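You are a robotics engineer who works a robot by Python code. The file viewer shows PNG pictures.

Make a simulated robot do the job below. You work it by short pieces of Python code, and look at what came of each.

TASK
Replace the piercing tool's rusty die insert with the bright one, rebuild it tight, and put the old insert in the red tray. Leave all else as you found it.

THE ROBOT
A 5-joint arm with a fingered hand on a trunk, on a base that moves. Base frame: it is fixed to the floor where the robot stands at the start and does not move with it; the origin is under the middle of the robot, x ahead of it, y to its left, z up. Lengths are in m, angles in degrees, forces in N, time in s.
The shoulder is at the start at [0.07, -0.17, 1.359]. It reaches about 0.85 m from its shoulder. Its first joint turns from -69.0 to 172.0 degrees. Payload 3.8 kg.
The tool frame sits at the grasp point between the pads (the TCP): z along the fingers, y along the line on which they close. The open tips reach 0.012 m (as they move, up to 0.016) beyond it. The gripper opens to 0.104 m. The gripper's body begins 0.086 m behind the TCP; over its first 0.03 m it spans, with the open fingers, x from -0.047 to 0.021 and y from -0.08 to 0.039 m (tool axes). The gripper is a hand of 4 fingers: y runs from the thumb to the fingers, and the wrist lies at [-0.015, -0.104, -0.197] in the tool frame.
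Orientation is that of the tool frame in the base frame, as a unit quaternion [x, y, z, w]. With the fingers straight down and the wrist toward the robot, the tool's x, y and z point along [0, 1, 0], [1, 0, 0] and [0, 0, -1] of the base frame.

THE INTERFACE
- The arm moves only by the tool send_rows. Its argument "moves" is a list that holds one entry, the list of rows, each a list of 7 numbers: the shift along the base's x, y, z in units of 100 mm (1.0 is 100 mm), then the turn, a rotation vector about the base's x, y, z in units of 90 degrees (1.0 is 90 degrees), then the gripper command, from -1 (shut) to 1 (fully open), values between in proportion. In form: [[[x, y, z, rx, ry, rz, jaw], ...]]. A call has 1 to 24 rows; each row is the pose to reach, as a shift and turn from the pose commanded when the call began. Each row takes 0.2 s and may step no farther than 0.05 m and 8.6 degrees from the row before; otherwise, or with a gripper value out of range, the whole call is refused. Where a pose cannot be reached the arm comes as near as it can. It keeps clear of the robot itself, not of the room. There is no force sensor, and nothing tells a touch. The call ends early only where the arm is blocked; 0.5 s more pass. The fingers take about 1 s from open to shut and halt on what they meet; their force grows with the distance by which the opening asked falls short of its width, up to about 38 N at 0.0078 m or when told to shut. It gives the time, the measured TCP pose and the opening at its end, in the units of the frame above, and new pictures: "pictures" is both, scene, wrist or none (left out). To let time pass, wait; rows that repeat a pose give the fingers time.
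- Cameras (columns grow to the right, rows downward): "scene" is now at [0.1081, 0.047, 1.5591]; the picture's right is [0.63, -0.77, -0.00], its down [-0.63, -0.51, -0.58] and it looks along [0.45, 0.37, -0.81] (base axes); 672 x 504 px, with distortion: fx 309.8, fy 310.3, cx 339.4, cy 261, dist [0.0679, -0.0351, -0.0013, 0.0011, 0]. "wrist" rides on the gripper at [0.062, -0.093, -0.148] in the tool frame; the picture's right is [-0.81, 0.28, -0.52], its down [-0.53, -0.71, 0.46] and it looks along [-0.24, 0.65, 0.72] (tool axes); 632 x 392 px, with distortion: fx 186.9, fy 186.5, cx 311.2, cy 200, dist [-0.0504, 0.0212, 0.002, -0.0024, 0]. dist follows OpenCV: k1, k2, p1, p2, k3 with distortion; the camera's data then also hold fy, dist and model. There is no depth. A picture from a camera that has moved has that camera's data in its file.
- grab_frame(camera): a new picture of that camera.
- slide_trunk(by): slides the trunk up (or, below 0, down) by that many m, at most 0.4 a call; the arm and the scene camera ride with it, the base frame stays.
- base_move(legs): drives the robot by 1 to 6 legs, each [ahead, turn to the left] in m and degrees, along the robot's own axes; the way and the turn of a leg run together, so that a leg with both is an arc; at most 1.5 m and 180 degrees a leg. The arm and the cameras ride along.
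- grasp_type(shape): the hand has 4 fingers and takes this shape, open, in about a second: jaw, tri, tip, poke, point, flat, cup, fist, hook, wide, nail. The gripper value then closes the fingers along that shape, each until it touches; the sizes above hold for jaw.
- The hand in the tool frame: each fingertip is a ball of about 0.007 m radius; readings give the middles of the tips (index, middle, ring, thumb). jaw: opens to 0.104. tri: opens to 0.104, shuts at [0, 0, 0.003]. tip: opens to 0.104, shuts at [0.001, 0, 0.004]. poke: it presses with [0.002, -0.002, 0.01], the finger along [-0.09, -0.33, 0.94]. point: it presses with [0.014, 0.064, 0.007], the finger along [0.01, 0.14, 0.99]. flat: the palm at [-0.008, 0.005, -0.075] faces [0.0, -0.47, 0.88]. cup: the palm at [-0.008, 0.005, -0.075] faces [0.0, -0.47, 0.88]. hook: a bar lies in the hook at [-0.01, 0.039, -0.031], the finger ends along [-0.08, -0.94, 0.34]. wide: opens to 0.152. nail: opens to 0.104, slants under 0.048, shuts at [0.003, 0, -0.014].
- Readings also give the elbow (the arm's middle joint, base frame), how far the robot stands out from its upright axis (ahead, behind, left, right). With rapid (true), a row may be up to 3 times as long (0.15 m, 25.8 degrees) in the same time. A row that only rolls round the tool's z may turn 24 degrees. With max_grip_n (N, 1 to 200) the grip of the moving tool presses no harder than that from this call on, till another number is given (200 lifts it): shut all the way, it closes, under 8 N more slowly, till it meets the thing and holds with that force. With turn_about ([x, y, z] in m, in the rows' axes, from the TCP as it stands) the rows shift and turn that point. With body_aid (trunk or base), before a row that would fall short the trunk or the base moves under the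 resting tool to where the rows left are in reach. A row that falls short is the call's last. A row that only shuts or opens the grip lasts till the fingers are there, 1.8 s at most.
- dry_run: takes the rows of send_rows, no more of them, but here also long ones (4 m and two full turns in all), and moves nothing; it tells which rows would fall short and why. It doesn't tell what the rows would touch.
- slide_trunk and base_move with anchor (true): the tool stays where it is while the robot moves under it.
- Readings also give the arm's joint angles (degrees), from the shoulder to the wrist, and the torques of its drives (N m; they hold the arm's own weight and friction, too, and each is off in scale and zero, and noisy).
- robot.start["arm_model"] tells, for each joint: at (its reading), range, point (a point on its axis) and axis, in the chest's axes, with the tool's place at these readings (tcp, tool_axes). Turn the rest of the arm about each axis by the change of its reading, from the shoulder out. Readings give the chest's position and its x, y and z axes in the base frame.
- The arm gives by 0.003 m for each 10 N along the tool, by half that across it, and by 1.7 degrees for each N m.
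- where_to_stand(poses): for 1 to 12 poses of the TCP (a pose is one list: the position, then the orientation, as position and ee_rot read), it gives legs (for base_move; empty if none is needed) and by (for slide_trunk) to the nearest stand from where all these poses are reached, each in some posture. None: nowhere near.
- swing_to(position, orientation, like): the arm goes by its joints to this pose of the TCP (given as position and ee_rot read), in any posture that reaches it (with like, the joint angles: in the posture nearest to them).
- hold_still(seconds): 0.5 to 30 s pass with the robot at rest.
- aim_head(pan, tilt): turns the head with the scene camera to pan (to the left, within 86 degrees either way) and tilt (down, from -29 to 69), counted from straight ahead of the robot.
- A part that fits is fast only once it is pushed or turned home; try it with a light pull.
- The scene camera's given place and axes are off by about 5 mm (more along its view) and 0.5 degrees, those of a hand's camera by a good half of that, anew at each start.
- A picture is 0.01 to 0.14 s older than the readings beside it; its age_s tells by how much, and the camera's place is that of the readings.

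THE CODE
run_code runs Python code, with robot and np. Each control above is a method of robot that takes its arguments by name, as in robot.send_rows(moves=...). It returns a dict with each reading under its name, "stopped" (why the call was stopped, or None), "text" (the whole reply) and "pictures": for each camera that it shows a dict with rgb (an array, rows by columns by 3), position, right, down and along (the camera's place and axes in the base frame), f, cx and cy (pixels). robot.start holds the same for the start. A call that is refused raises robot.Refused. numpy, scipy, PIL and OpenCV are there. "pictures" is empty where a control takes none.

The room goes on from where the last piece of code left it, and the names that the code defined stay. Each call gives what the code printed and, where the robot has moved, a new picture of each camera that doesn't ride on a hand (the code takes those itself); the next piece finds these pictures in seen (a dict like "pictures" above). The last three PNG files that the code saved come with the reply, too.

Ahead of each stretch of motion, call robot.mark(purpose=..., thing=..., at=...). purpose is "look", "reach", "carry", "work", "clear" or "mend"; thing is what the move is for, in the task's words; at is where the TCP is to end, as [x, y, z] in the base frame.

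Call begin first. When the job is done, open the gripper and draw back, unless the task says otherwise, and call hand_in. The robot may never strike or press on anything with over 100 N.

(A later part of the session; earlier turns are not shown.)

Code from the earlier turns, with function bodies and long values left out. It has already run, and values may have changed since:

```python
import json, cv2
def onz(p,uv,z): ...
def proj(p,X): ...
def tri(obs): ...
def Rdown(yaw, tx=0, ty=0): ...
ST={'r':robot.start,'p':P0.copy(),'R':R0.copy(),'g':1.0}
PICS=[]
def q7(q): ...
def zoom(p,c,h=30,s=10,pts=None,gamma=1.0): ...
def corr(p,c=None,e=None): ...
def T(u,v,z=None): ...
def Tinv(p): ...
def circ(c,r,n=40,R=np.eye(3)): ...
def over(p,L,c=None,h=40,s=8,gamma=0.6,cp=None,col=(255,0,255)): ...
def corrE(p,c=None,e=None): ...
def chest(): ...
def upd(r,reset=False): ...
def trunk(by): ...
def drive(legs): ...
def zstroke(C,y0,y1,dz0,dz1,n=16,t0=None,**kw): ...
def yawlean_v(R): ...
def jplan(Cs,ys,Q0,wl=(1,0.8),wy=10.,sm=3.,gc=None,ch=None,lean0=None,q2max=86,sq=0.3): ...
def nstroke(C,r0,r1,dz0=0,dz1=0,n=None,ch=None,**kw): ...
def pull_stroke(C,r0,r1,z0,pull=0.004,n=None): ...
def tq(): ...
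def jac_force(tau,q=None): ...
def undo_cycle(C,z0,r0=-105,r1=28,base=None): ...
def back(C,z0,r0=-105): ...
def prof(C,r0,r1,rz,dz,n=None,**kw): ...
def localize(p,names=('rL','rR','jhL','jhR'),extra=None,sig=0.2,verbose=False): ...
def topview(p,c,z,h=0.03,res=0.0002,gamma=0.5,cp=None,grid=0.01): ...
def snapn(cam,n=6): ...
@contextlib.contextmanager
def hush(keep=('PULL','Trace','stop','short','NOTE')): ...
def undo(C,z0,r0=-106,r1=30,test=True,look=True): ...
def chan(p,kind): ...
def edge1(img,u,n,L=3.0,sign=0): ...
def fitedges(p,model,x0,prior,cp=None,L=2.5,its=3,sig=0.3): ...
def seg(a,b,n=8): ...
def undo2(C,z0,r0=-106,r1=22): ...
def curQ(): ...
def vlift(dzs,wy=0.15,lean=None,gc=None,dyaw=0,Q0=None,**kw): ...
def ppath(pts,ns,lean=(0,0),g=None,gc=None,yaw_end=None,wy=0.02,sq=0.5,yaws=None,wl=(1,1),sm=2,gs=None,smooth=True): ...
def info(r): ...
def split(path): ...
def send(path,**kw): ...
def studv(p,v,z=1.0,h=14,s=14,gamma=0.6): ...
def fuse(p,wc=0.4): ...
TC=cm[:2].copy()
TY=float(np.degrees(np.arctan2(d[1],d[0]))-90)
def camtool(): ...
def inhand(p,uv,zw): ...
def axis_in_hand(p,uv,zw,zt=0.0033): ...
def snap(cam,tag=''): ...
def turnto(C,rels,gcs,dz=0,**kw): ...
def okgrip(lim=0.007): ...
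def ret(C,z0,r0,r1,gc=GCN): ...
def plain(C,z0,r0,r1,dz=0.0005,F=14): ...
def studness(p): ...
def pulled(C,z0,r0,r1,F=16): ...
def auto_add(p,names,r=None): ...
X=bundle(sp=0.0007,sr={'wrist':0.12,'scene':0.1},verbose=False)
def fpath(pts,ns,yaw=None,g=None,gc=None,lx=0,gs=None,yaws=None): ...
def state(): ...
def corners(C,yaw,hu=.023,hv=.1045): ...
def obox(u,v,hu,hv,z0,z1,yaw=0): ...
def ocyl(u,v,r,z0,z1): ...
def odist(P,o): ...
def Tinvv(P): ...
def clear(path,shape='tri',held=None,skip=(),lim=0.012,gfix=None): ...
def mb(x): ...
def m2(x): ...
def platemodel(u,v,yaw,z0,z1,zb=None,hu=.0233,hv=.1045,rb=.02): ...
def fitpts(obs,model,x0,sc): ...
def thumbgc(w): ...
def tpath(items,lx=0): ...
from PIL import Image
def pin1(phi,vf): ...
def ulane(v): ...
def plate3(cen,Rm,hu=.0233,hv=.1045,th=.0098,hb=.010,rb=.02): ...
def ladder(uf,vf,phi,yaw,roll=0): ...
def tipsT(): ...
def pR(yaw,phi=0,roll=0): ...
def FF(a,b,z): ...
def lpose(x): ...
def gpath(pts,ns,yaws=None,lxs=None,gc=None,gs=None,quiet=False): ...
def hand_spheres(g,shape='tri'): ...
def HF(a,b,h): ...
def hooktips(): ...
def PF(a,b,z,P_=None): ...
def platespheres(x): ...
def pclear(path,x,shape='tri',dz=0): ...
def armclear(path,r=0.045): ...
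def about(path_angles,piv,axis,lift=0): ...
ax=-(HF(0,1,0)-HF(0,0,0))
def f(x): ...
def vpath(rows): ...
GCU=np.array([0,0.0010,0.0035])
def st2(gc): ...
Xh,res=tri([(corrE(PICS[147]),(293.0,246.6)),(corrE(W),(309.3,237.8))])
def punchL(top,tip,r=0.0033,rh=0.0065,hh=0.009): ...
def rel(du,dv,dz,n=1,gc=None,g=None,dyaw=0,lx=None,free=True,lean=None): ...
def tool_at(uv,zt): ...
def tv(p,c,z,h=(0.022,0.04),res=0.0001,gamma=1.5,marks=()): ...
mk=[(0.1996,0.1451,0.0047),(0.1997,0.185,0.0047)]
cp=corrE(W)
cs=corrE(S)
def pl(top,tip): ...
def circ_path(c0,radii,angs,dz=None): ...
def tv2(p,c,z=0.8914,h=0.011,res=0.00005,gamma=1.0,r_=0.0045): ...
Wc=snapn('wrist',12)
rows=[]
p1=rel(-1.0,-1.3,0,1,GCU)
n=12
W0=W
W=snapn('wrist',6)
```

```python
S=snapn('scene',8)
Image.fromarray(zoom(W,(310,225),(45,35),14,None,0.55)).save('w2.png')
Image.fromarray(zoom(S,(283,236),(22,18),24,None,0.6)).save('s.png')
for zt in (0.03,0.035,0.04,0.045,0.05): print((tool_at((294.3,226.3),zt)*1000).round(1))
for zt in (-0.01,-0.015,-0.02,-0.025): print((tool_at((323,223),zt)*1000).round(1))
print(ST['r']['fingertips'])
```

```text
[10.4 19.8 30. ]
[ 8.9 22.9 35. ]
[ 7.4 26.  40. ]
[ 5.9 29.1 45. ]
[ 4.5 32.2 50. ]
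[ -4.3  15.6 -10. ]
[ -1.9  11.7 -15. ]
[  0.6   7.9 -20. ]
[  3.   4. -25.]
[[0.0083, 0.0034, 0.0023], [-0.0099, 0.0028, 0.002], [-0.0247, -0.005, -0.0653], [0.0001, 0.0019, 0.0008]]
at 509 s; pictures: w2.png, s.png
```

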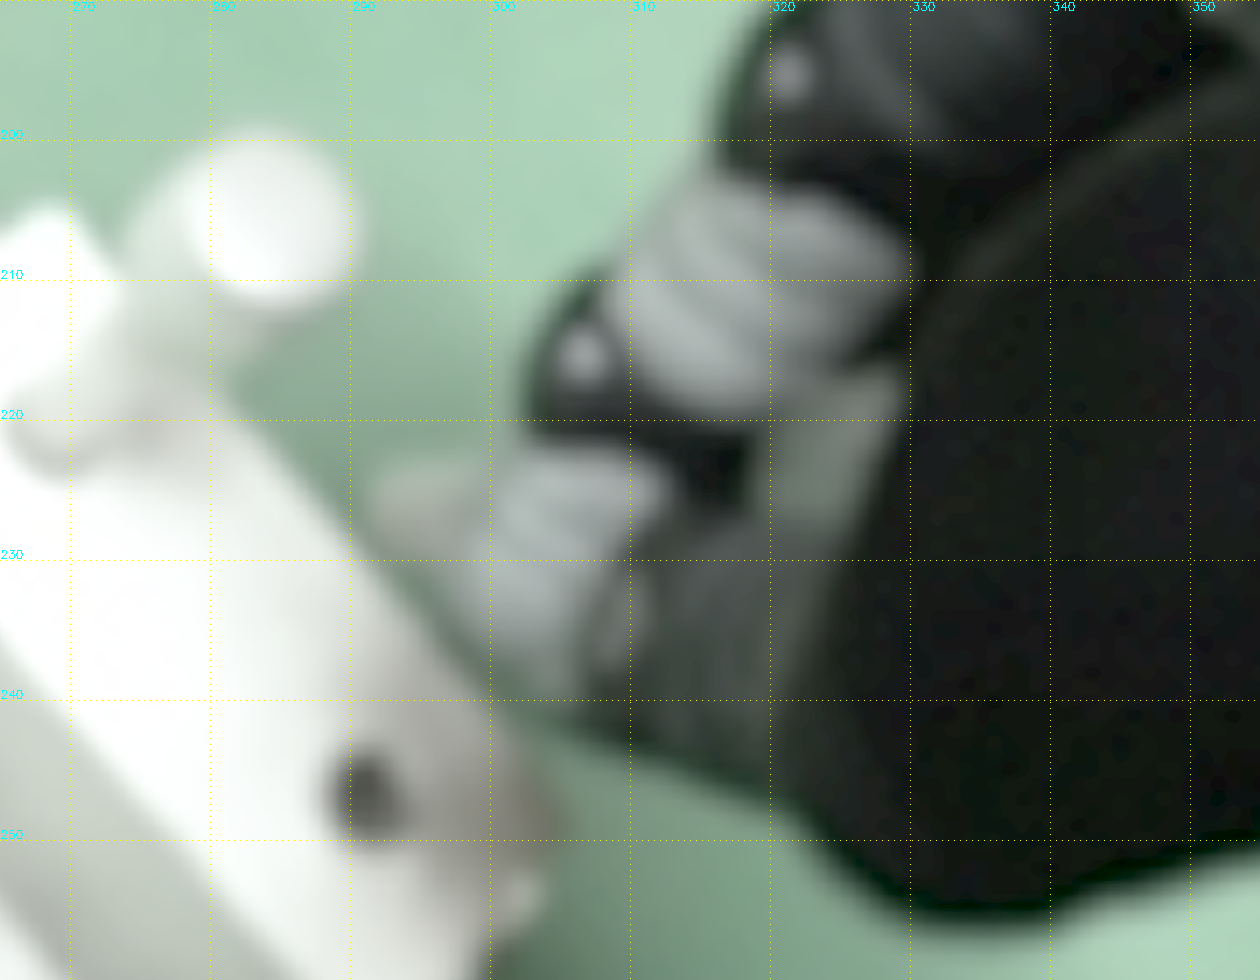

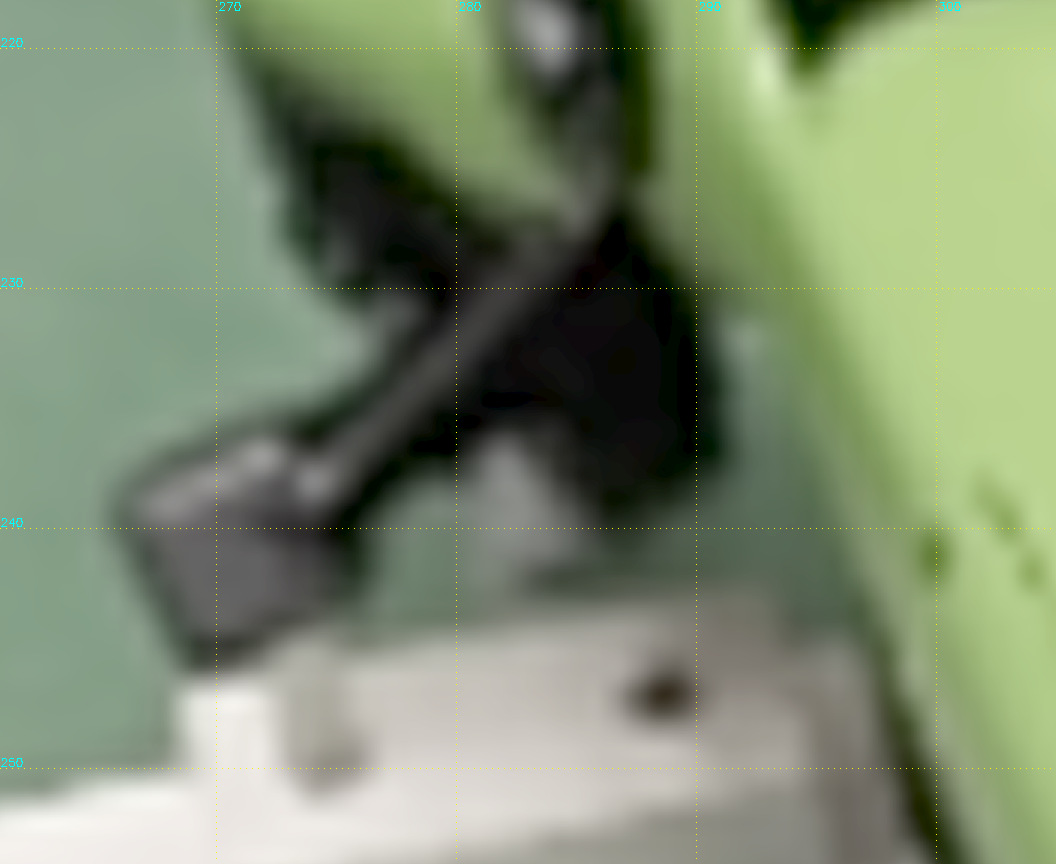

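```python
from scipy.ndimage import map_coordinates
def lin(p): return (p['rgb']/255.)**2.2
def profile(p,a,b,L=8,n=7):
    a=np.array(a,float);b=np.array(b,float); t=(b-a)/np.linalg.norm(b-a); nn=np.array([-t[1],t[0]]); s=np.arange(-L,L+.01,0.25); I=p['rgb'].astype(float)
    P=np.array([[a+(b-a)*k/(n-1)+nn*x for x in s] for k in range(n)])
    return s,np.stack([map_coordinates(I[...,c],[P[...,1],P[...,0]],order=3).mean(0) for c in range(3)],1)
import matplotlib; matplotlib.use('Agg'); import matplotlib.pyplot as plt
fig,ax=plt.subplots(1,2,figsize=(14,6))
for k,(i,a,b) in enumerate([(151,(281,255.8),(285,253.3)),(161,(284,254),(288,251.8))]):
    s_,pr_=profile(PICS[i],a,b)
    for c,col in enumerate('rgb'): ax[k].plot(s_,pr_[:,c],col)
    ax[k].grid(); ax[k].set_title(str(i)); ax[k].set_xticks(range(-8,9))
plt.savefig('p.png',dpi=80)
Image.fromarray(np.vstack([tv2(PICS[161],(0,0.015),0.96,gamma=0.7),tv2(PICS[161],(0,-0.015),0.96,gamma=0.7)]).transpose(1,0,2).copy()).save('t.png')
```

```text
Traceback (most recent call last):
  File "code181", line 7, in <module>
    import matplotlib; matplotlib.use('Agg'); import matplotlib.pyplot as plt
    ^^^^^^^^^^^^^^^^^
ModuleNotFoundError: No module named 'matplotlib'
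at 509 s; pictures: none, as the robot has not moved
```

```python
for i,a,b in [(151,(281,255.8),(284,254)),(161,(284,254),(287,252.3))]:
    s_,pr_=profile(PICS[i],a,b); r_=pr_[:,0]; print(i,r_[::2].round(0))
    pk=r_[24:41].max(); l_=r_[4:10].mean(); h_=r_[-10:-4].mean(); k=np.argmax(r_[24:41])+24
    xl=np.interp((pk+l_)/2,r_[10:k],s_[10:k]); xr=np.interp(-(pk+h_)/2,-r_[k:-10],s_[k:-10]); print('width px',xr-xl)
Image.fromarray(np.hstack([tv2(PICS[161],(0,0.015),0.96,gamma=0.7),tv2(PICS[161],(0,-0.015),0.96,gamma=0.7),tv2(PICS[132],(0.2109,0.0362),0.8735)])).save('t.png')
cp=corrE(W); cs=corrE(S); Xt,res=tri([(cp,(294.3,226.3)),(cs,(281.8,241.2))]); print(Tinv(Xt),res,W['tcp'][1].T@(Xt-W['tcp'][0]))
```

```text
151 [32. 31. 31. 30. 30. 31. 32. 36. 41. 48. 54. 59. 63. 66. 69. 71. 73. 73. 72. 69. 64. 56. 47. 36. 26. 18. 14. 13. 13. 13. 14. 14. 13.]
width px 6.366690119499705
161 [31. 29. 27. 26. 25. 27. 30. 36. 43. 51. 57. 62. 65. 66. 67. 67. 68. 67. 64. 60. 55. 47. 37. 27. 20. 16. 14. 14. 14. 14. 14. 15. 15.]
width px 6.590914202417928
Traceback (most recent call last):
  File "code182", line 5, in <module>
    Image.fromarray(np.hstack([tv2(PICS[161],(0,0.015),0.96,gamma=0.7),tv2(PICS[161],(0,-0.015),0.96,gamma=0.7),tv2(PICS[132],(0.2109,0.0362),0.8735)])).save('t.png')
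                    ~~~~~~~~~^^^^^^^^^^^^^^^^^^^^^^^^^^^^^^^^^^^^^^^^^^^^^^^^^^^^^^^^^^^^^^^^^^^^^^^^^^^^^^^^^^^^^^^^^^^^^^^^^^^^^^^^^^^^^^^^^^^^^^^^^^
ValueError: all the input array dimensions except for the concatenation axis must match exactly, but along dimension 0, the array at index 0 has size 440 and the array at index 2 has size 441
at 509 s; pictures: none, as the robot has not moved
```

```python
cp=corrE(W); cs=corrE(S); P,R=W['tcp']
Xt,res=tri([(cp,(294.3,226.3)),(cs,(281.8,241.2))]); print(Tinv(Xt),res,R.T@(Xt-P))
tipT=tool_at((294.3,226.3),0.043); hbT=tool_at((325.5,224.3),-0.016); d=(tipT-hbT); print(tipT,hbT,np.linalg.norm(d)); d/=np.linalg.norm(d)
L=pl(P+R@(hbT-0.01*d),P+R@tipT)
Image.fromarray(over(W,L,c=(310,225),h=(35,22),s=17,gamma=0.5,cp=cp)).save('w2.png')
Image.fromarray(over(S,L,c=(283,236),h=(14,12),s=32,gamma=0.6,cp=cs)).save('s.png')
print(Tinv(P+R@tipT))
p=PICS[183]; print([(q['i'],Tinv(q['tcp'][0]).round(4)) for q in PICS[178:186] if q['cam']=='wrist'])
for q in PICS[178:186]:
    if q['cam']=='wrist' and abs(q['tcp'][0][2]-0.9547)<2e-4:
        for z in (0.959,0.961,0.963): print(z,((Tinv(onz(corrE(q),(316.3,235.0),z))-Tinv(onz(corrE(q),(280.5,255.0),0.8914)))*1000).round(1))
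```

```text
[0.2115 0.1607 0.9076] [array([ 1. , -0.4]), array([-0.1,  0.4])] [0.0104 0.0183 0.026 ]
[0.0065 0.0279 0.043 ] [-0.0043  0.0112 -0.016 ] 0.06225704858572485
[0.2228 0.1599 0.8913]
[(178, array([0.2024, 0.1419, 0.9555])), (179, array([0.2011, 0.145 , 0.9551])), (180, array([0.207 , 0.1417, 0.9563])), (181, array([0.2   , 0.1454, 0.9547])), (182, array([0.1992, 0.1459, 0.9436])), (184, array([0.1969, 0.1469, 0.9445]))]
0.959 [ 5.2 -1.8 67.6]
0.961 [ 3.5 -1.3 69.6]
0.963 [ 1.7 -0.8 71.6]
at 509 s; pictures: w2.png, s.png
```

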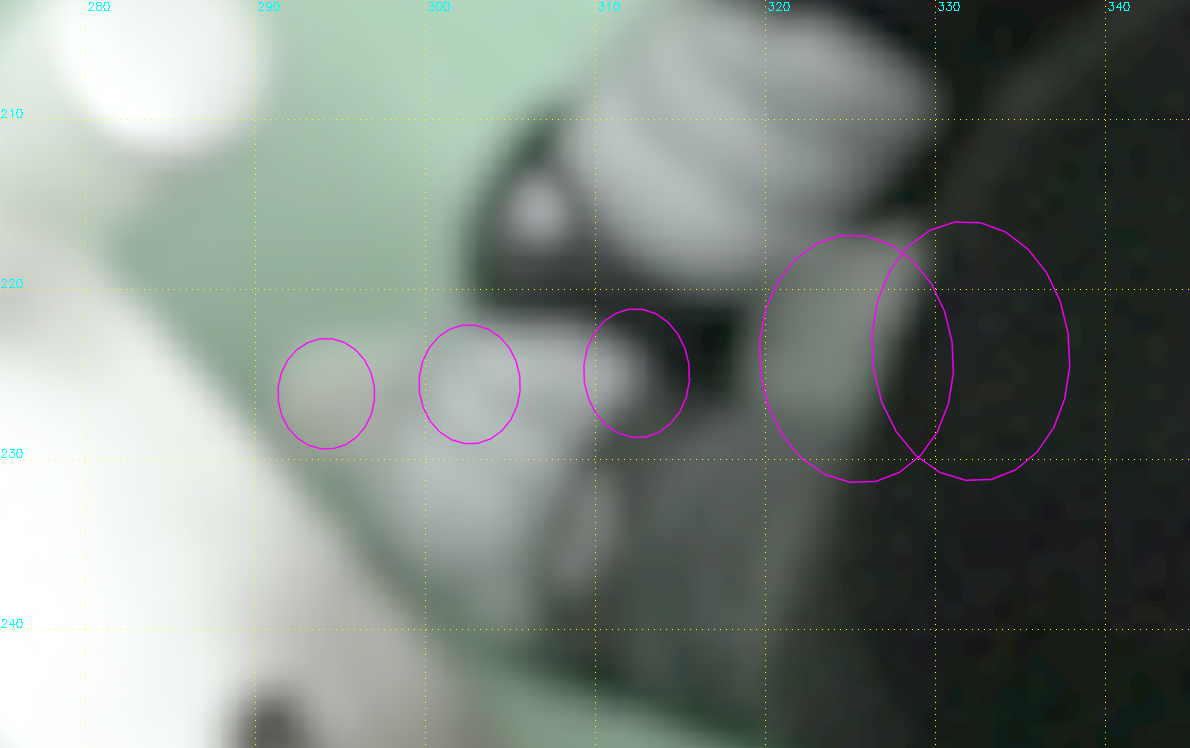

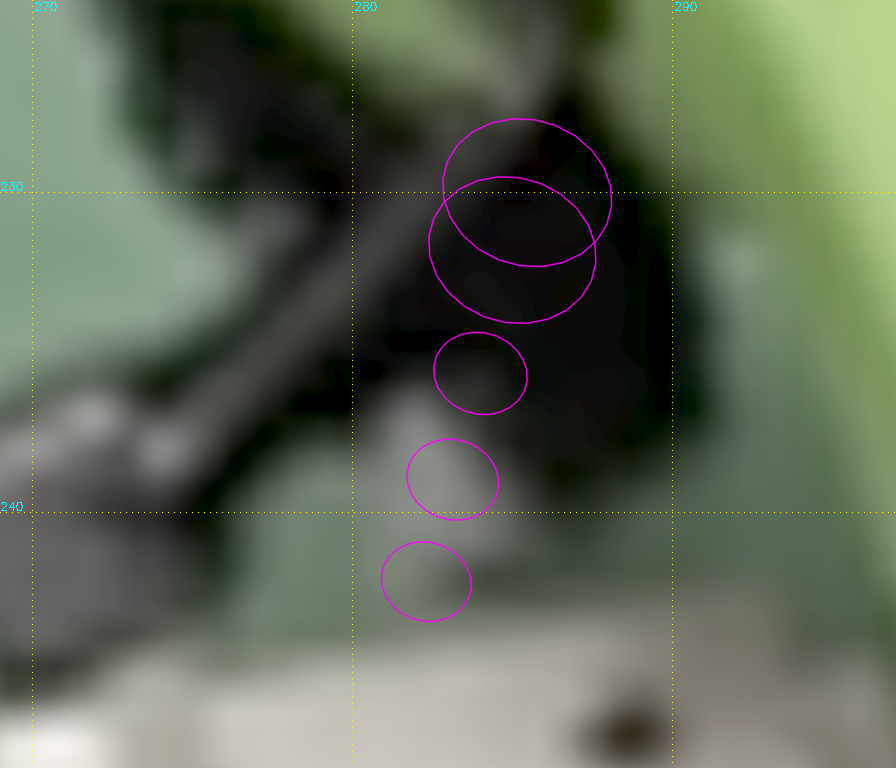

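```python
ln=np.array([np.degrees(np.arcsin(d[1])),-np.degrees(np.arctan2(d[0],d[2]))]); print(ln,(Rdown(TY+20,*ln)@d).round(3))
TPc=tipT.copy()
c,Cc=chest()
for dz in (0,-0.04,-0.08):
  for h in (0.008,-0.015):
    r=jplan((X['rR']+[0,0,h])[None],np.array([TY+25.]),np.array([[45,-7,45,-70,-15.]]),wl=(10,10),wy=0.01,lean0=ln[None],gc=TPc,ch=(c+[0,0,dz],Cc)); print(dz,h,r['t'].round(1),(r['y']-TY).round(1),r['Q'].round(0))
```

```text
[ 15.5071 -10.4274] [ 0.004 -0.003 -1.   ]
0 0.008 [[ 15.5 -10.4]] [45.] [[ 45.  -7.  50. -72. -39.]]
0 -0.015 [[ 15.5 -10.4]] [44.5] [[ 46.  -7.  44. -67. -39.]]
-0.04 0.008 [[ 15.5 -10.4]] [45.6] [[ 46.  -8.  57. -80. -40.]]
-0.04 -0.015 [[ 15.5 -10.4]] [45.3] [[ 45.  -7.  53. -76. -40.]]
-0.08 0.008 [[ 15.5 -10.4]] [46.] [[ 47.  -8.  62. -86. -40.]]
-0.08 -0.015 [[ 15.5 -10.4]] [45.8] [[ 46.  -8.  59. -83. -40.]]
at 509 s; pictures: none, as the robot has not moved
```

```python
robot.mark(purpose="mend",thing="right punch (stand it upright over the rack's hole)",at=T(0.19,0.14,0.945).tolist())
r=ppath([T(0.2228,0.158,0.905),T(0.208,0.150,0.907),X['rR']+[0,0,0.010]],[2,4,2],lean=ln,gc=TPc); info(r)
held=np.array([[*(TPc-d*s),0.004] for s in (0.003,0.02)]); clear(r['path'],held=held,gfix=-1,lim=0.02)
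send(r['path']); st2(TPc); t0=tq()
W=snapn('wrist',6); S=snapn('scene',8); cp=corrE(W); cs=corrE(S); P,R=W['tcp']
L=pl(P+R@(hbT-0.01*d),P+R@tipT)+[circ(X['rR'],0.0045),circ(X['rL'],0.0045)]
Image.fromarray(over(W,L,c=(300,222),h=(40,28),s=15,gamma=0.7,cp=cp)).save('w2.png')
Image.fromarray(over(S,L,c=(283,240),h=(14,12),s=32,gamma=0.7,cp=cs)).save('s.png')
```

```text
yaw [20. 23. 27. 32. 37. 42. 45. 45. 45.] 
lean [ 4.2  4.3  6.9 10.3 13.8 16.9 18.4 18.7 18.7] end [ 15.54 -10.44] [ 45.  -7.  50. -73. -39.] rot 6.4 step 0.009
clearances mm: {'rack/HELD': (np.float64(5.5), 0), 'puL/finger': (np.float64(14.5), 0)}
t 511.2 p [0.6076 0.5199 0.9513] yaw 60.53 lean [ 15.63 -10.3 ] err [-0.9 -0.6  0.5] open 0.0 q [ 44.8  -7.4  50.8 -73.1 -39.4] tq [16.78 -1.26  6.07  0.45  0.15] chest [-0.0399, 0.3556, 1.3877] hd 21.69 stopped None
AT [0.1985 0.1448 0.9019] yaw 45.0 lean [ 15.6 -10.3] tips [8.3 3.4 2.3] [-9.9  2.8  2. ] [0.1 1.9 0.8] give [-1.  -0.3  0.5] F [-2.2 -0.1  3.8]
at 511 s; pictures: scene, w2.png, s.png
```

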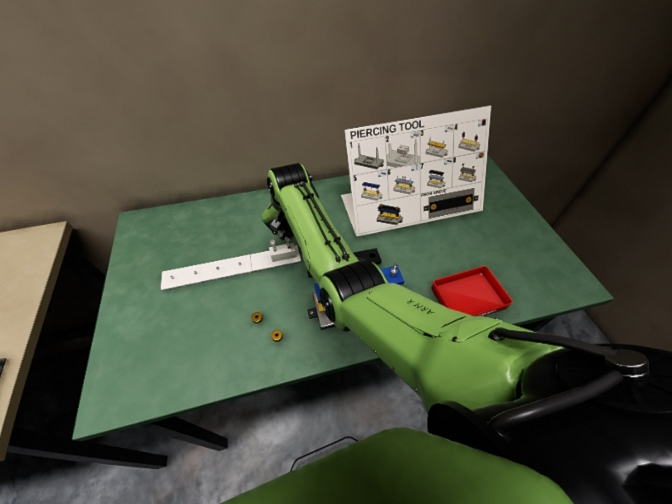

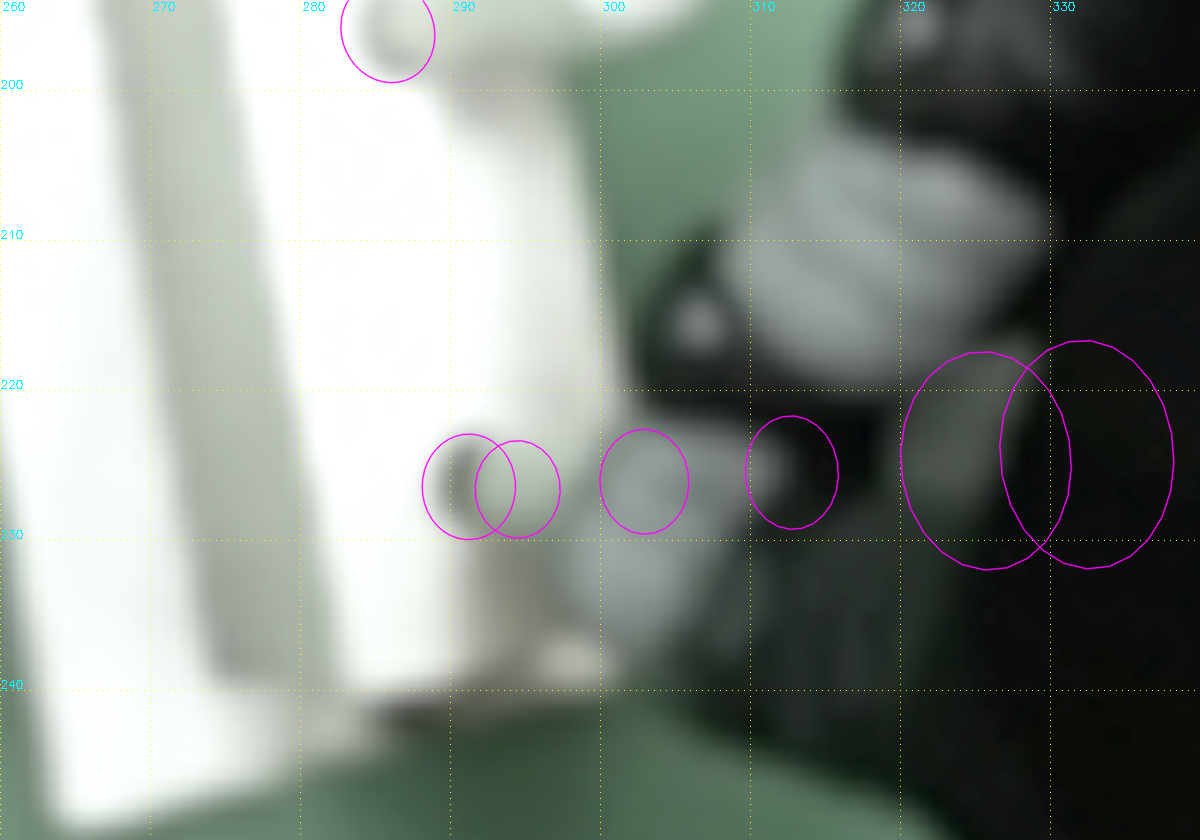

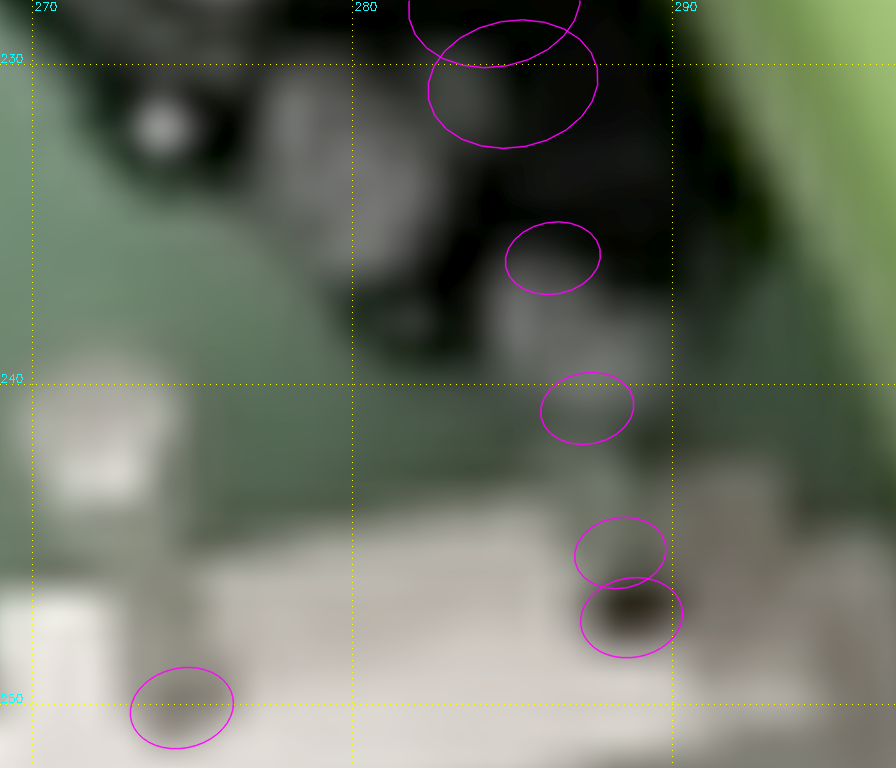

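```python
def tipmove(p,uvt,uvh,zt,zs):
    """world shift that puts the point at depth zt on the tip's ray at the hole seen at uvh"""
    P,R=p['tcp']; h=onz(corr(p),uvh,zs); t=P+R@tool_at(uvt,zt); dd=h-t; return np.r_[Tinv(h)[:2]-Tinv(t)[:2],dd[2]]*1000
for zt in (0.047,0.045,0.043,0.041,0.039): print(zt,tipmove(W,(294.3,226.2),(291.8,226.2),zt,0.8914).round(1))
m=tipmove(W,(294.3,226.2),(291.8,226.2),0.046,0.8914)
send(rel(*m,3,TPc)); st2(TPc)
W0=W; W=snapn('wrist',8); S=snapn('scene',8)
Image.fromarray(np.hstack([zoom(W0,(298,224),(16,14),20,None,1.2),zoom(W,(298,224),(16,14),20,None,1.2)])).save('w2.png')
Image.fromarray(zoom(S,(283,244),(14,10),36,None,1.0)).save('s.png')
```

```text
0.047 [-0.4  0.6 -6.2]
0.045 [ 0.7  0.5 -8.3]
0.043 [  1.9   0.3 -10.5]
0.041 [  3.    0.1 -12.6]
0.039 [  4.2  -0.1 -14.7]
yaw 45.0 lean [ 15.5 -10.4] q [ 45.  -7.  48. -71. -39.]
t 512.1 p [0.6066 0.5197 0.9433] yaw 60.50 lean [ 15.7  -10.44] err [-1.9 -1.3 -0.2] open 0.0 q [ 44.9  -7.4  48.9 -71.4 -39.4] tq [16.51 -0.5   6.49  0.48  0.09] chest [-0.0399, 0.3556, 1.3877] hd 21.69 stopped None
AT [0.1975 0.1448 0.8939] yaw 45.0 lean [ 15.7 -10.4] tips [8.3 3.4 2.3] [-9.9  2.8  2. ] [0.1 1.9 0.8] give [-2.1 -0.8 -0.2] F [ 0.6 -1.   0.1]
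at 512 s; pictures: scene, w2.png, s.png
```

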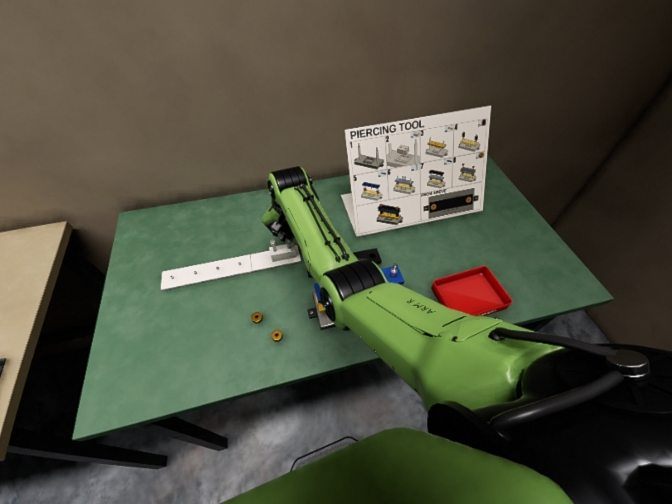

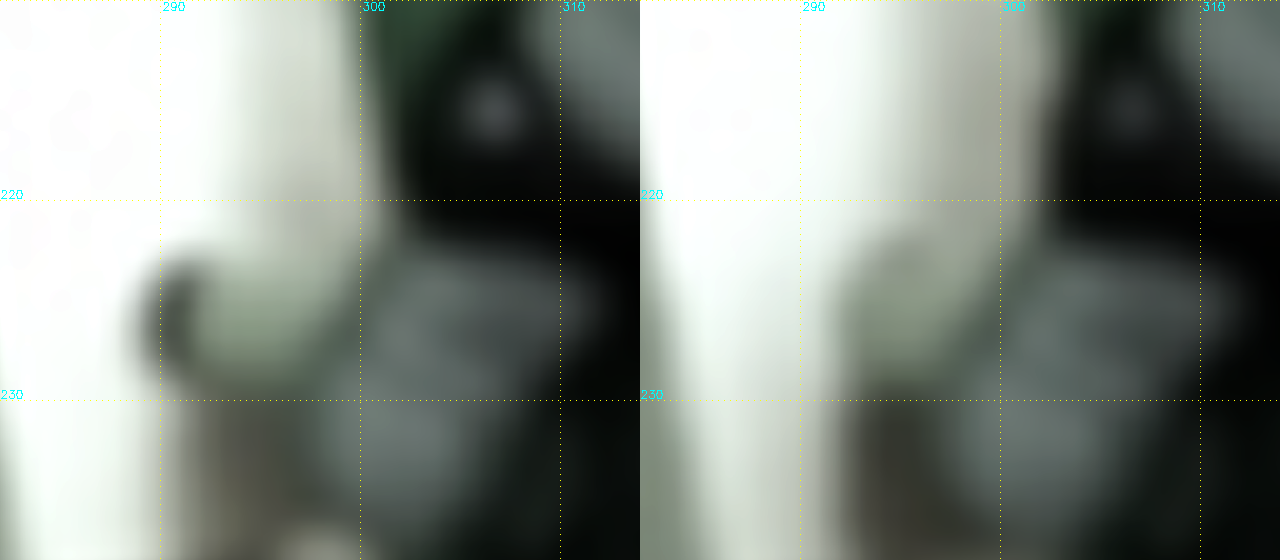

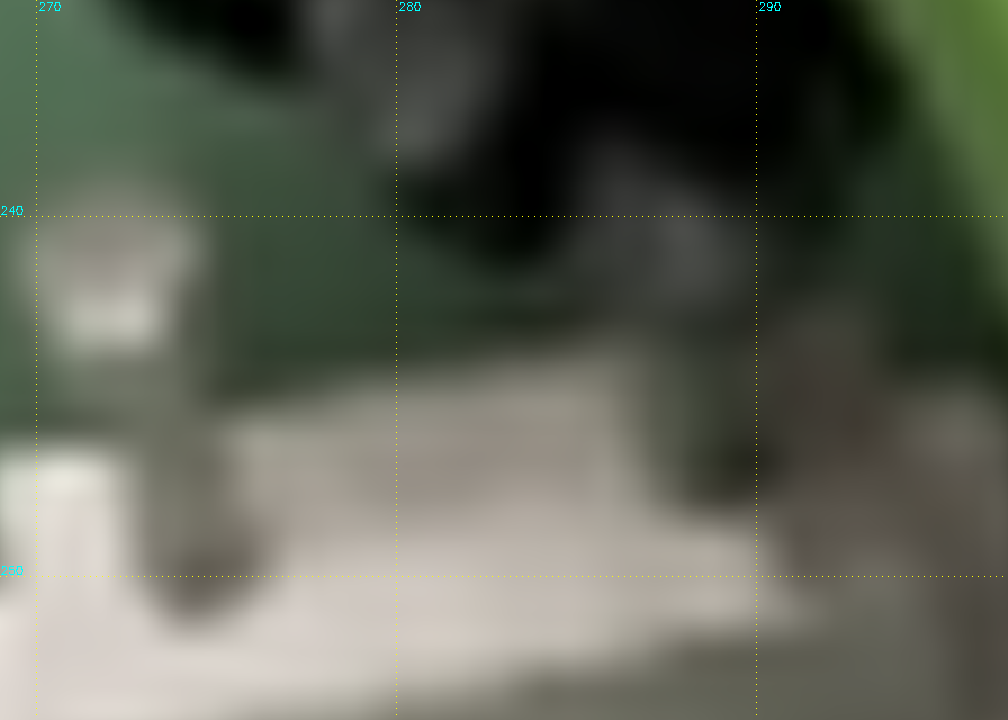

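```python
def orth(p,c,z,hu,hv,res=0.0002):
    us=c[0]+np.arange(-hu,hu+1e-9,res); vs=c[1]+np.arange(-hv,hv+1e-9,res); U,V=np.meshgrid(us,vs,indexing='ij')
    a=np.radians(TY); Pw=np.c_[TC[0]+U.ravel()*np.cos(a)-V.ravel()*np.sin(a),TC[1]+U.ravel()*np.sin(a)+V.ravel()*np.cos(a),np.full(U.size,z)]
    uv=proj(corr(p),Pw); I=p['rgb'].astype(float).mean(2); return map_coordinates(I,[uv[:,1],uv[:,0]],order=3).reshape(U.shape),us,vs
def edgepos(p,axis,c,z,L=0.004,w=0.004):
    I,us,vs=orth(p,c,z,*( (L,w) if axis==0 else (w,L)),0.0001); pr=(I**2.2).mean(1-axis); x=us if axis==0 else vs; g=np.abs(np.gradient(pr)); g=np.clip(g-0.3*g.max(),0,None); return (g*x).sum()/g.sum()
def rackoff(p): return np.array([edgepos(p,0,(0.1845,0.175),0.8914),edgepos(p,0,(0.1845,0.155),0.8914),edgepos(p,1,(0.190,0.1295),0.8914,0.003,0.003),edgepos(p,1,(0.1985,0.1890),0.8914,0.003,0.001)])*1000
for p in (W0,W): print(rackoff(p).round(2))
Image.fromarray(np.vstack([tv(W0,(0.2,0.16),0.8914,(0.022,0.05),marks=mk),tv(W,(0.2,0.16),0.8914,(0.022,0.05),marks=mk)])).save('t.png')
```

```text
[184.98 185.19 130.28 188.37]
[184.86 185.12 130.62 189.09]
at 512 s; pictures: t.png
```

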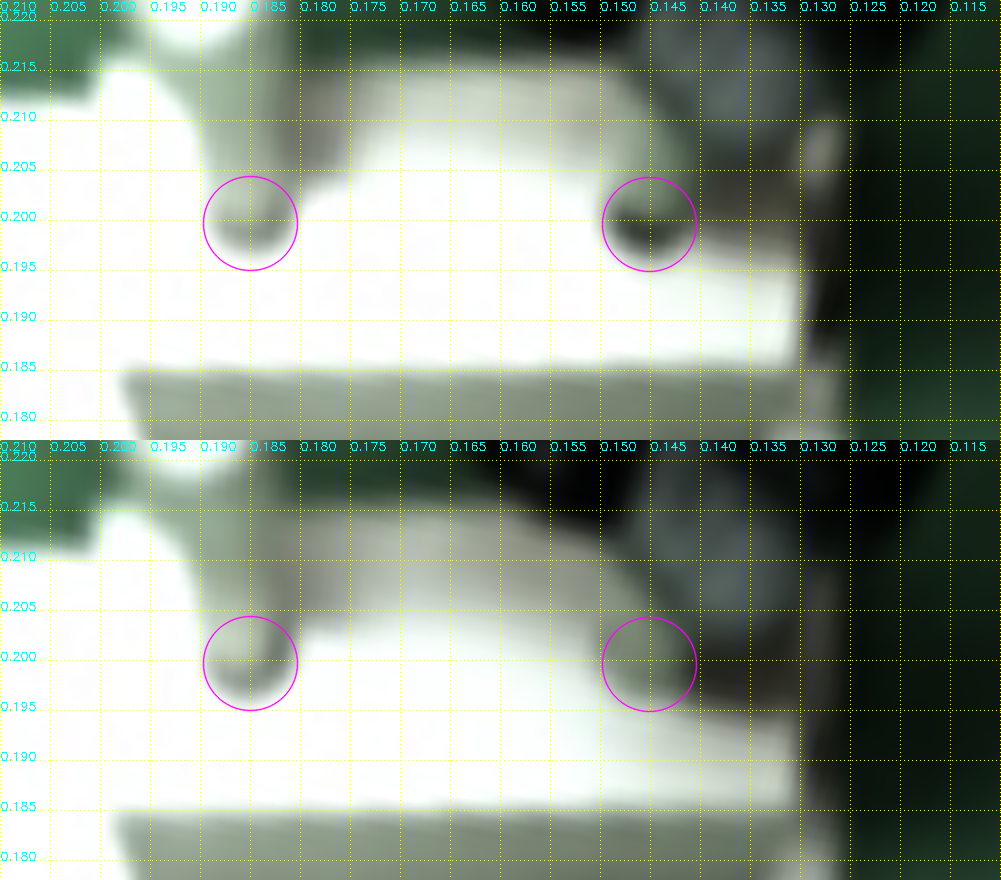

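```python
print(Tinv(onz(corr(W),(294.3,226.2),0.8914)))
t0=tq(); send(rel(2.6,-0.1,-4,3,TPc)); st2(TPc)
W0=W; W=snapn('wrist',8); print(rackoff(W).round(2),Tinv(onz(corr(W),(294.3,226.2),0.8914)))
Image.fromarray(np.hstack([zoom(W0,(308,224),(24,14),13,None,0.8),zoom(W,(308,224),(24,14),13,None,0.8)])).save('w2.png')
Image.fromarray(tv(W,(0.2,0.16),0.8914,(0.022,0.05),marks=mk,gamma=1.0)).save('t.png')
```

```text
[0.1998 0.1453 0.8914]
yaw 44.7 lean [ 15.5 -10.4] q [ 46.  -7.  46. -70. -39.]
t 513.1 p [0.6095 0.522  0.9385] yaw 60.49 lean [ 15.67 -10.56] err [-1.4  0.3 -1. ] open 0.0 q [ 45.9  -7.3  46.3 -69.7 -39.3] tq [16.88 -0.51  6.13  0.55  0.09] chest [-0.0399, 0.3555, 1.3877] hd 21.69 stopped None
AT [0.201  0.1462 0.8891] yaw 45.0 lean [ 15.7 -10.6] tips [8.3 3.4 2.3] [-9.9  2.8  2. ] [0.1 1.9 0.8] give [-1.3  0.7 -1. ] F [ 0.4  0.2 -0.4]
[184.35 184.73 130.29 188.58] [0.2008 0.1461 0.8914]
at 513 s; pictures: scene, w2.png, t.png
```

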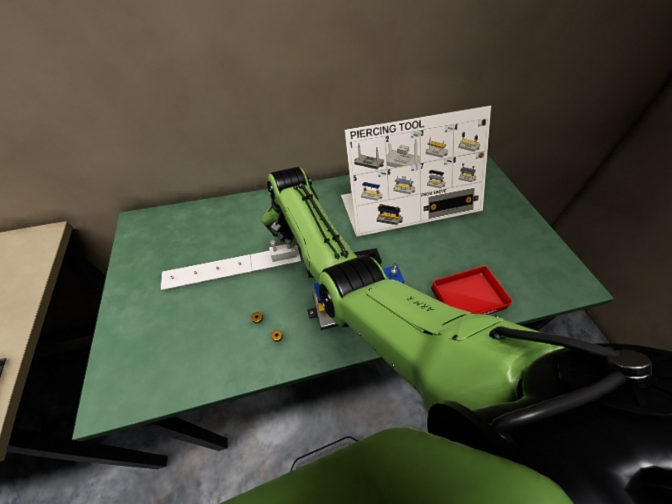

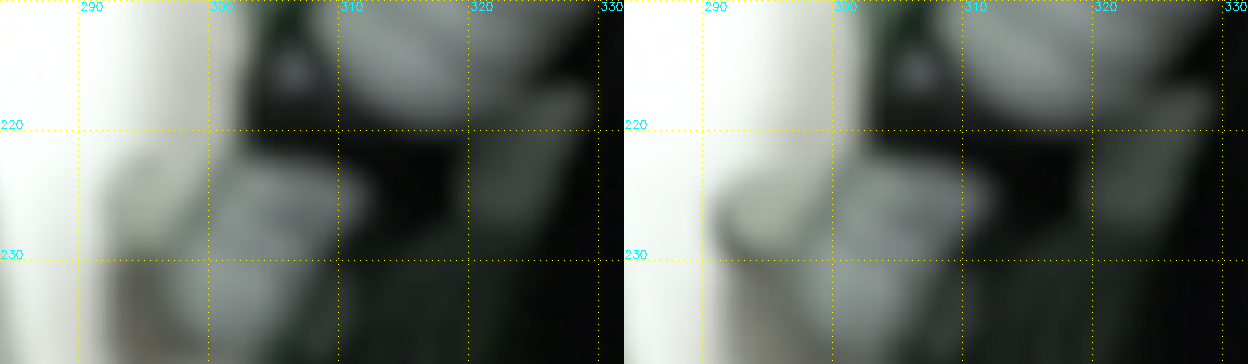

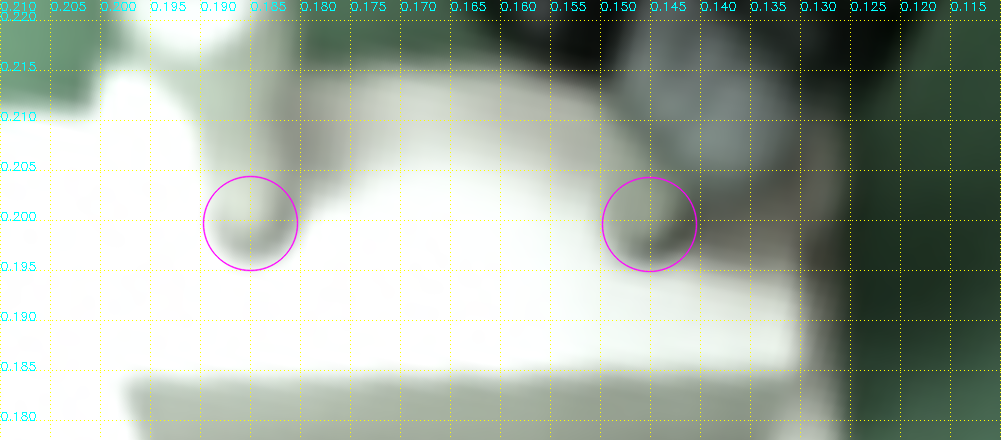

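```python
def chk(uvt=(294.3,226.2)):
    global W,W0
    W0=W; W=snapn('wrist',8); ro=rackoff(W); hole=np.array([200.2+np.mean(ro[:2])-185.08,145.2+((ro[2]-130.28)+(ro[3]-188.37))/2])
    print('tip ray - hole',(Tinv(onz(corr(W),uvt,0.8914))[:2]*1000-hole).round(2),ro.round(2))
    Image.fromarray(np.hstack([zoom(W0,(308,224),(24,14),13,None,0.8),zoom(W,(308,224),(24,14),13,None,0.8)])).save('w2.png')
    Image.fromarray(tv(W,(0.2,0.16),0.8914,(0.022,0.05),marks=mk,gamma=1.0)).save('t.png')
send(rel(0.3,-0.8,-2,2,TPc)); st2(TPc); chk()
```

```text
yaw 44.5 lean [ 15.5 -10.4] q [ 46.  -7.  45. -69. -39.]
t 513.7 p [0.6116 0.5207 0.9372] yaw 59.94 lean [ 15.6  -10.27] err [ 0.2 -0.3 -0.3] open 0.0 q [ 46.1  -7.2  45.6 -69.2 -38.8] tq [15.95 -0.49  6.68  0.39  0.15] chest [-0.0397, 0.3556, 1.3877] hd 21.69 stopped None
AT [0.2027 0.1445 0.8878] yaw 44.4 lean [ 15.6 -10.3] tips [8.3 3.4 2.3] [-9.9  2.8  2. ] [0.1 1.9 0.8] give [ 0.1 -0.4 -0.3] F [-0.5 -0.   0. ]
tip ray - hole [ 1.38 -0.59] [184.31 184.44 130.88 188.91]
at 514 s; pictures: scene, w2.png, t.png
```

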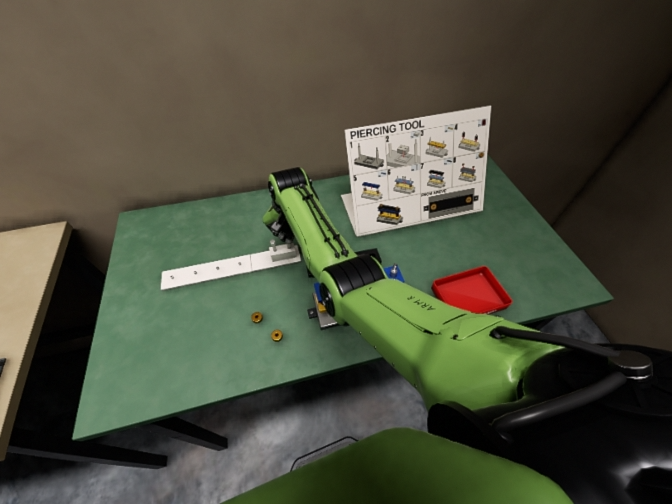

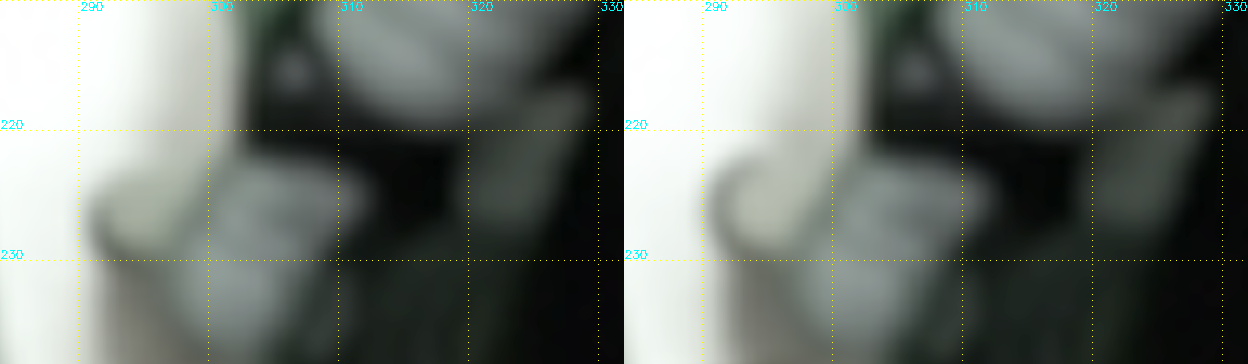

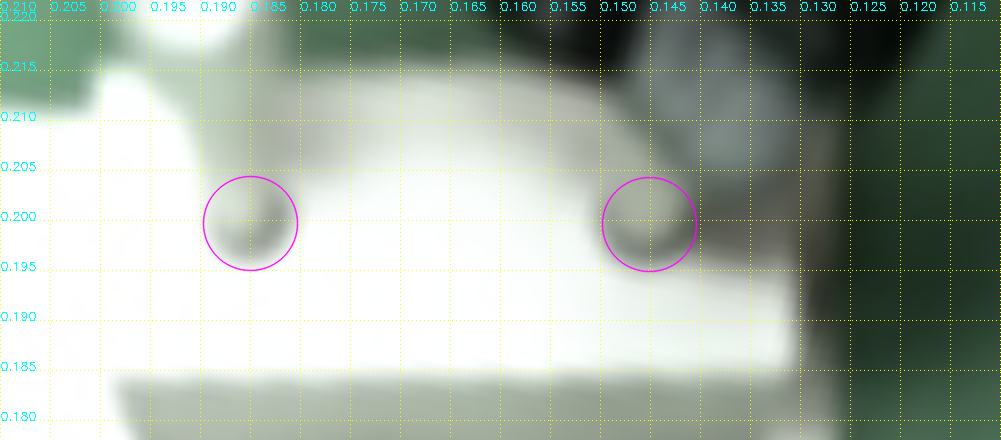

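```python
t0=tq(); trunk(-0.004); st2(TPc); chk()
```

```text
t 514.5 p [0.6108 0.5202 0.9333] yaw 59.94 lean [ 15.6  -10.27] err [-0.6 -0.8 -0.2] open 0.0 q [ 46.1  -7.1  45.6 -69.2 -38.8] tq [16.29 -0.73  6.46  0.36  0.1 ] chest [-0.0408, 0.3559, 1.3832] hd 21.69 stopped None
AT [0.2018 0.1442 0.8839] yaw 44.4 lean [ 15.6 -10.3] tips [8.3 3.4 2.3] [-9.9  2.8  2. ] [0.1 1.9 0.8] give [-0.8 -0.6 -0.2] F [-0.1  0.   0.2]
tip ray - hole [-0.8  -0.66] [183.83 184.18 130.57 189.17]
at 514 s; pictures: scene, w2.png, t.png
```

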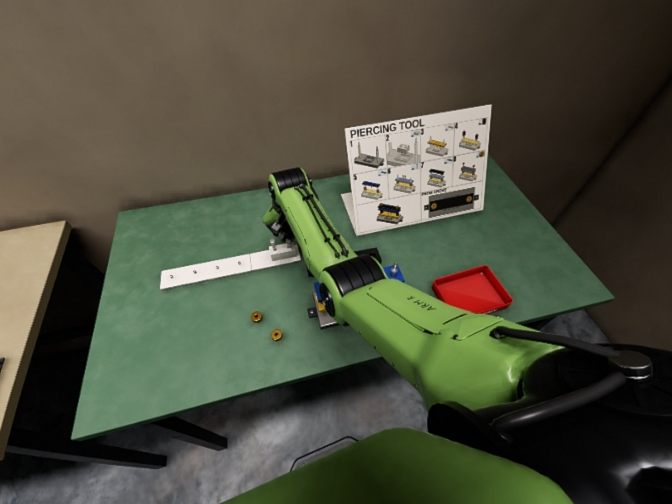

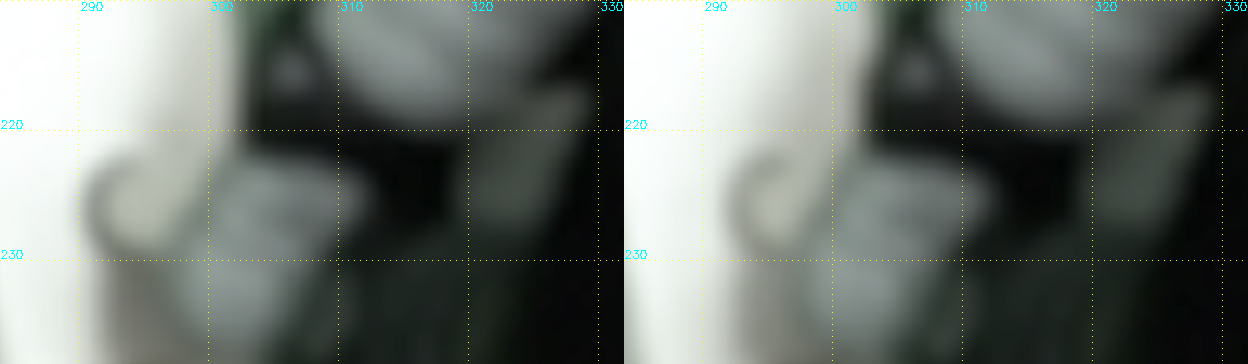

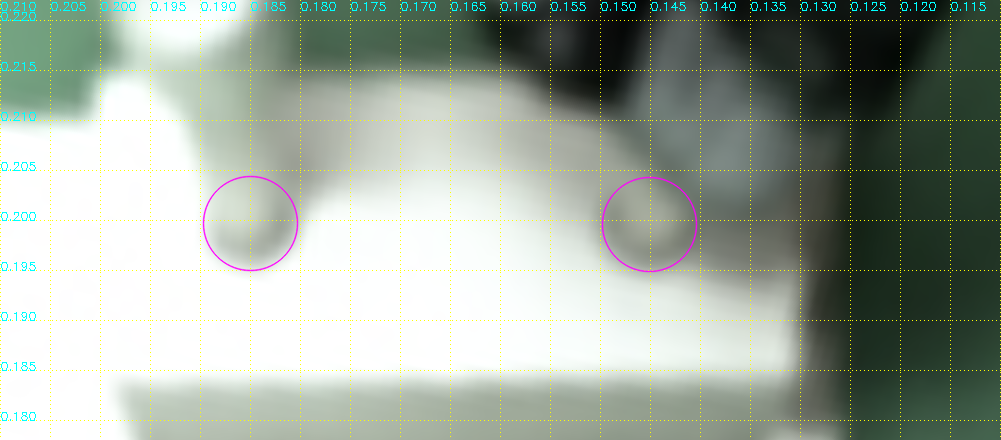

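```python
trunk(-0.014); st2(TPc); chk()
```

```text
t 515.4 p [0.6106 0.5209 0.9193] yaw 59.94 lean [ 15.6  -10.27] err [-0.8 -0.1 -0.2] open 0.0 q [ 46.2  -7.2  45.4 -69.1 -38.8] tq [16.46 -0.93  6.17  0.57  0.08] chest [-0.0408, 0.3551, 1.3698] hd 21.69 stopped None
AT [0.2018 0.1449 0.8699] yaw 44.4 lean [ 15.6 -10.3] tips [8.3 3.4 2.3] [-9.9  2.8  2. ] [0.1 1.9 0.8] give [-0.8  0.1 -0.2] F [ 0.9  0.8 -0.9]
tip ray - hole [-8.53  1.37] [184.01 184.3  130.63 188.67]
at 515 s; pictures: scene, w2.png, t.png
```

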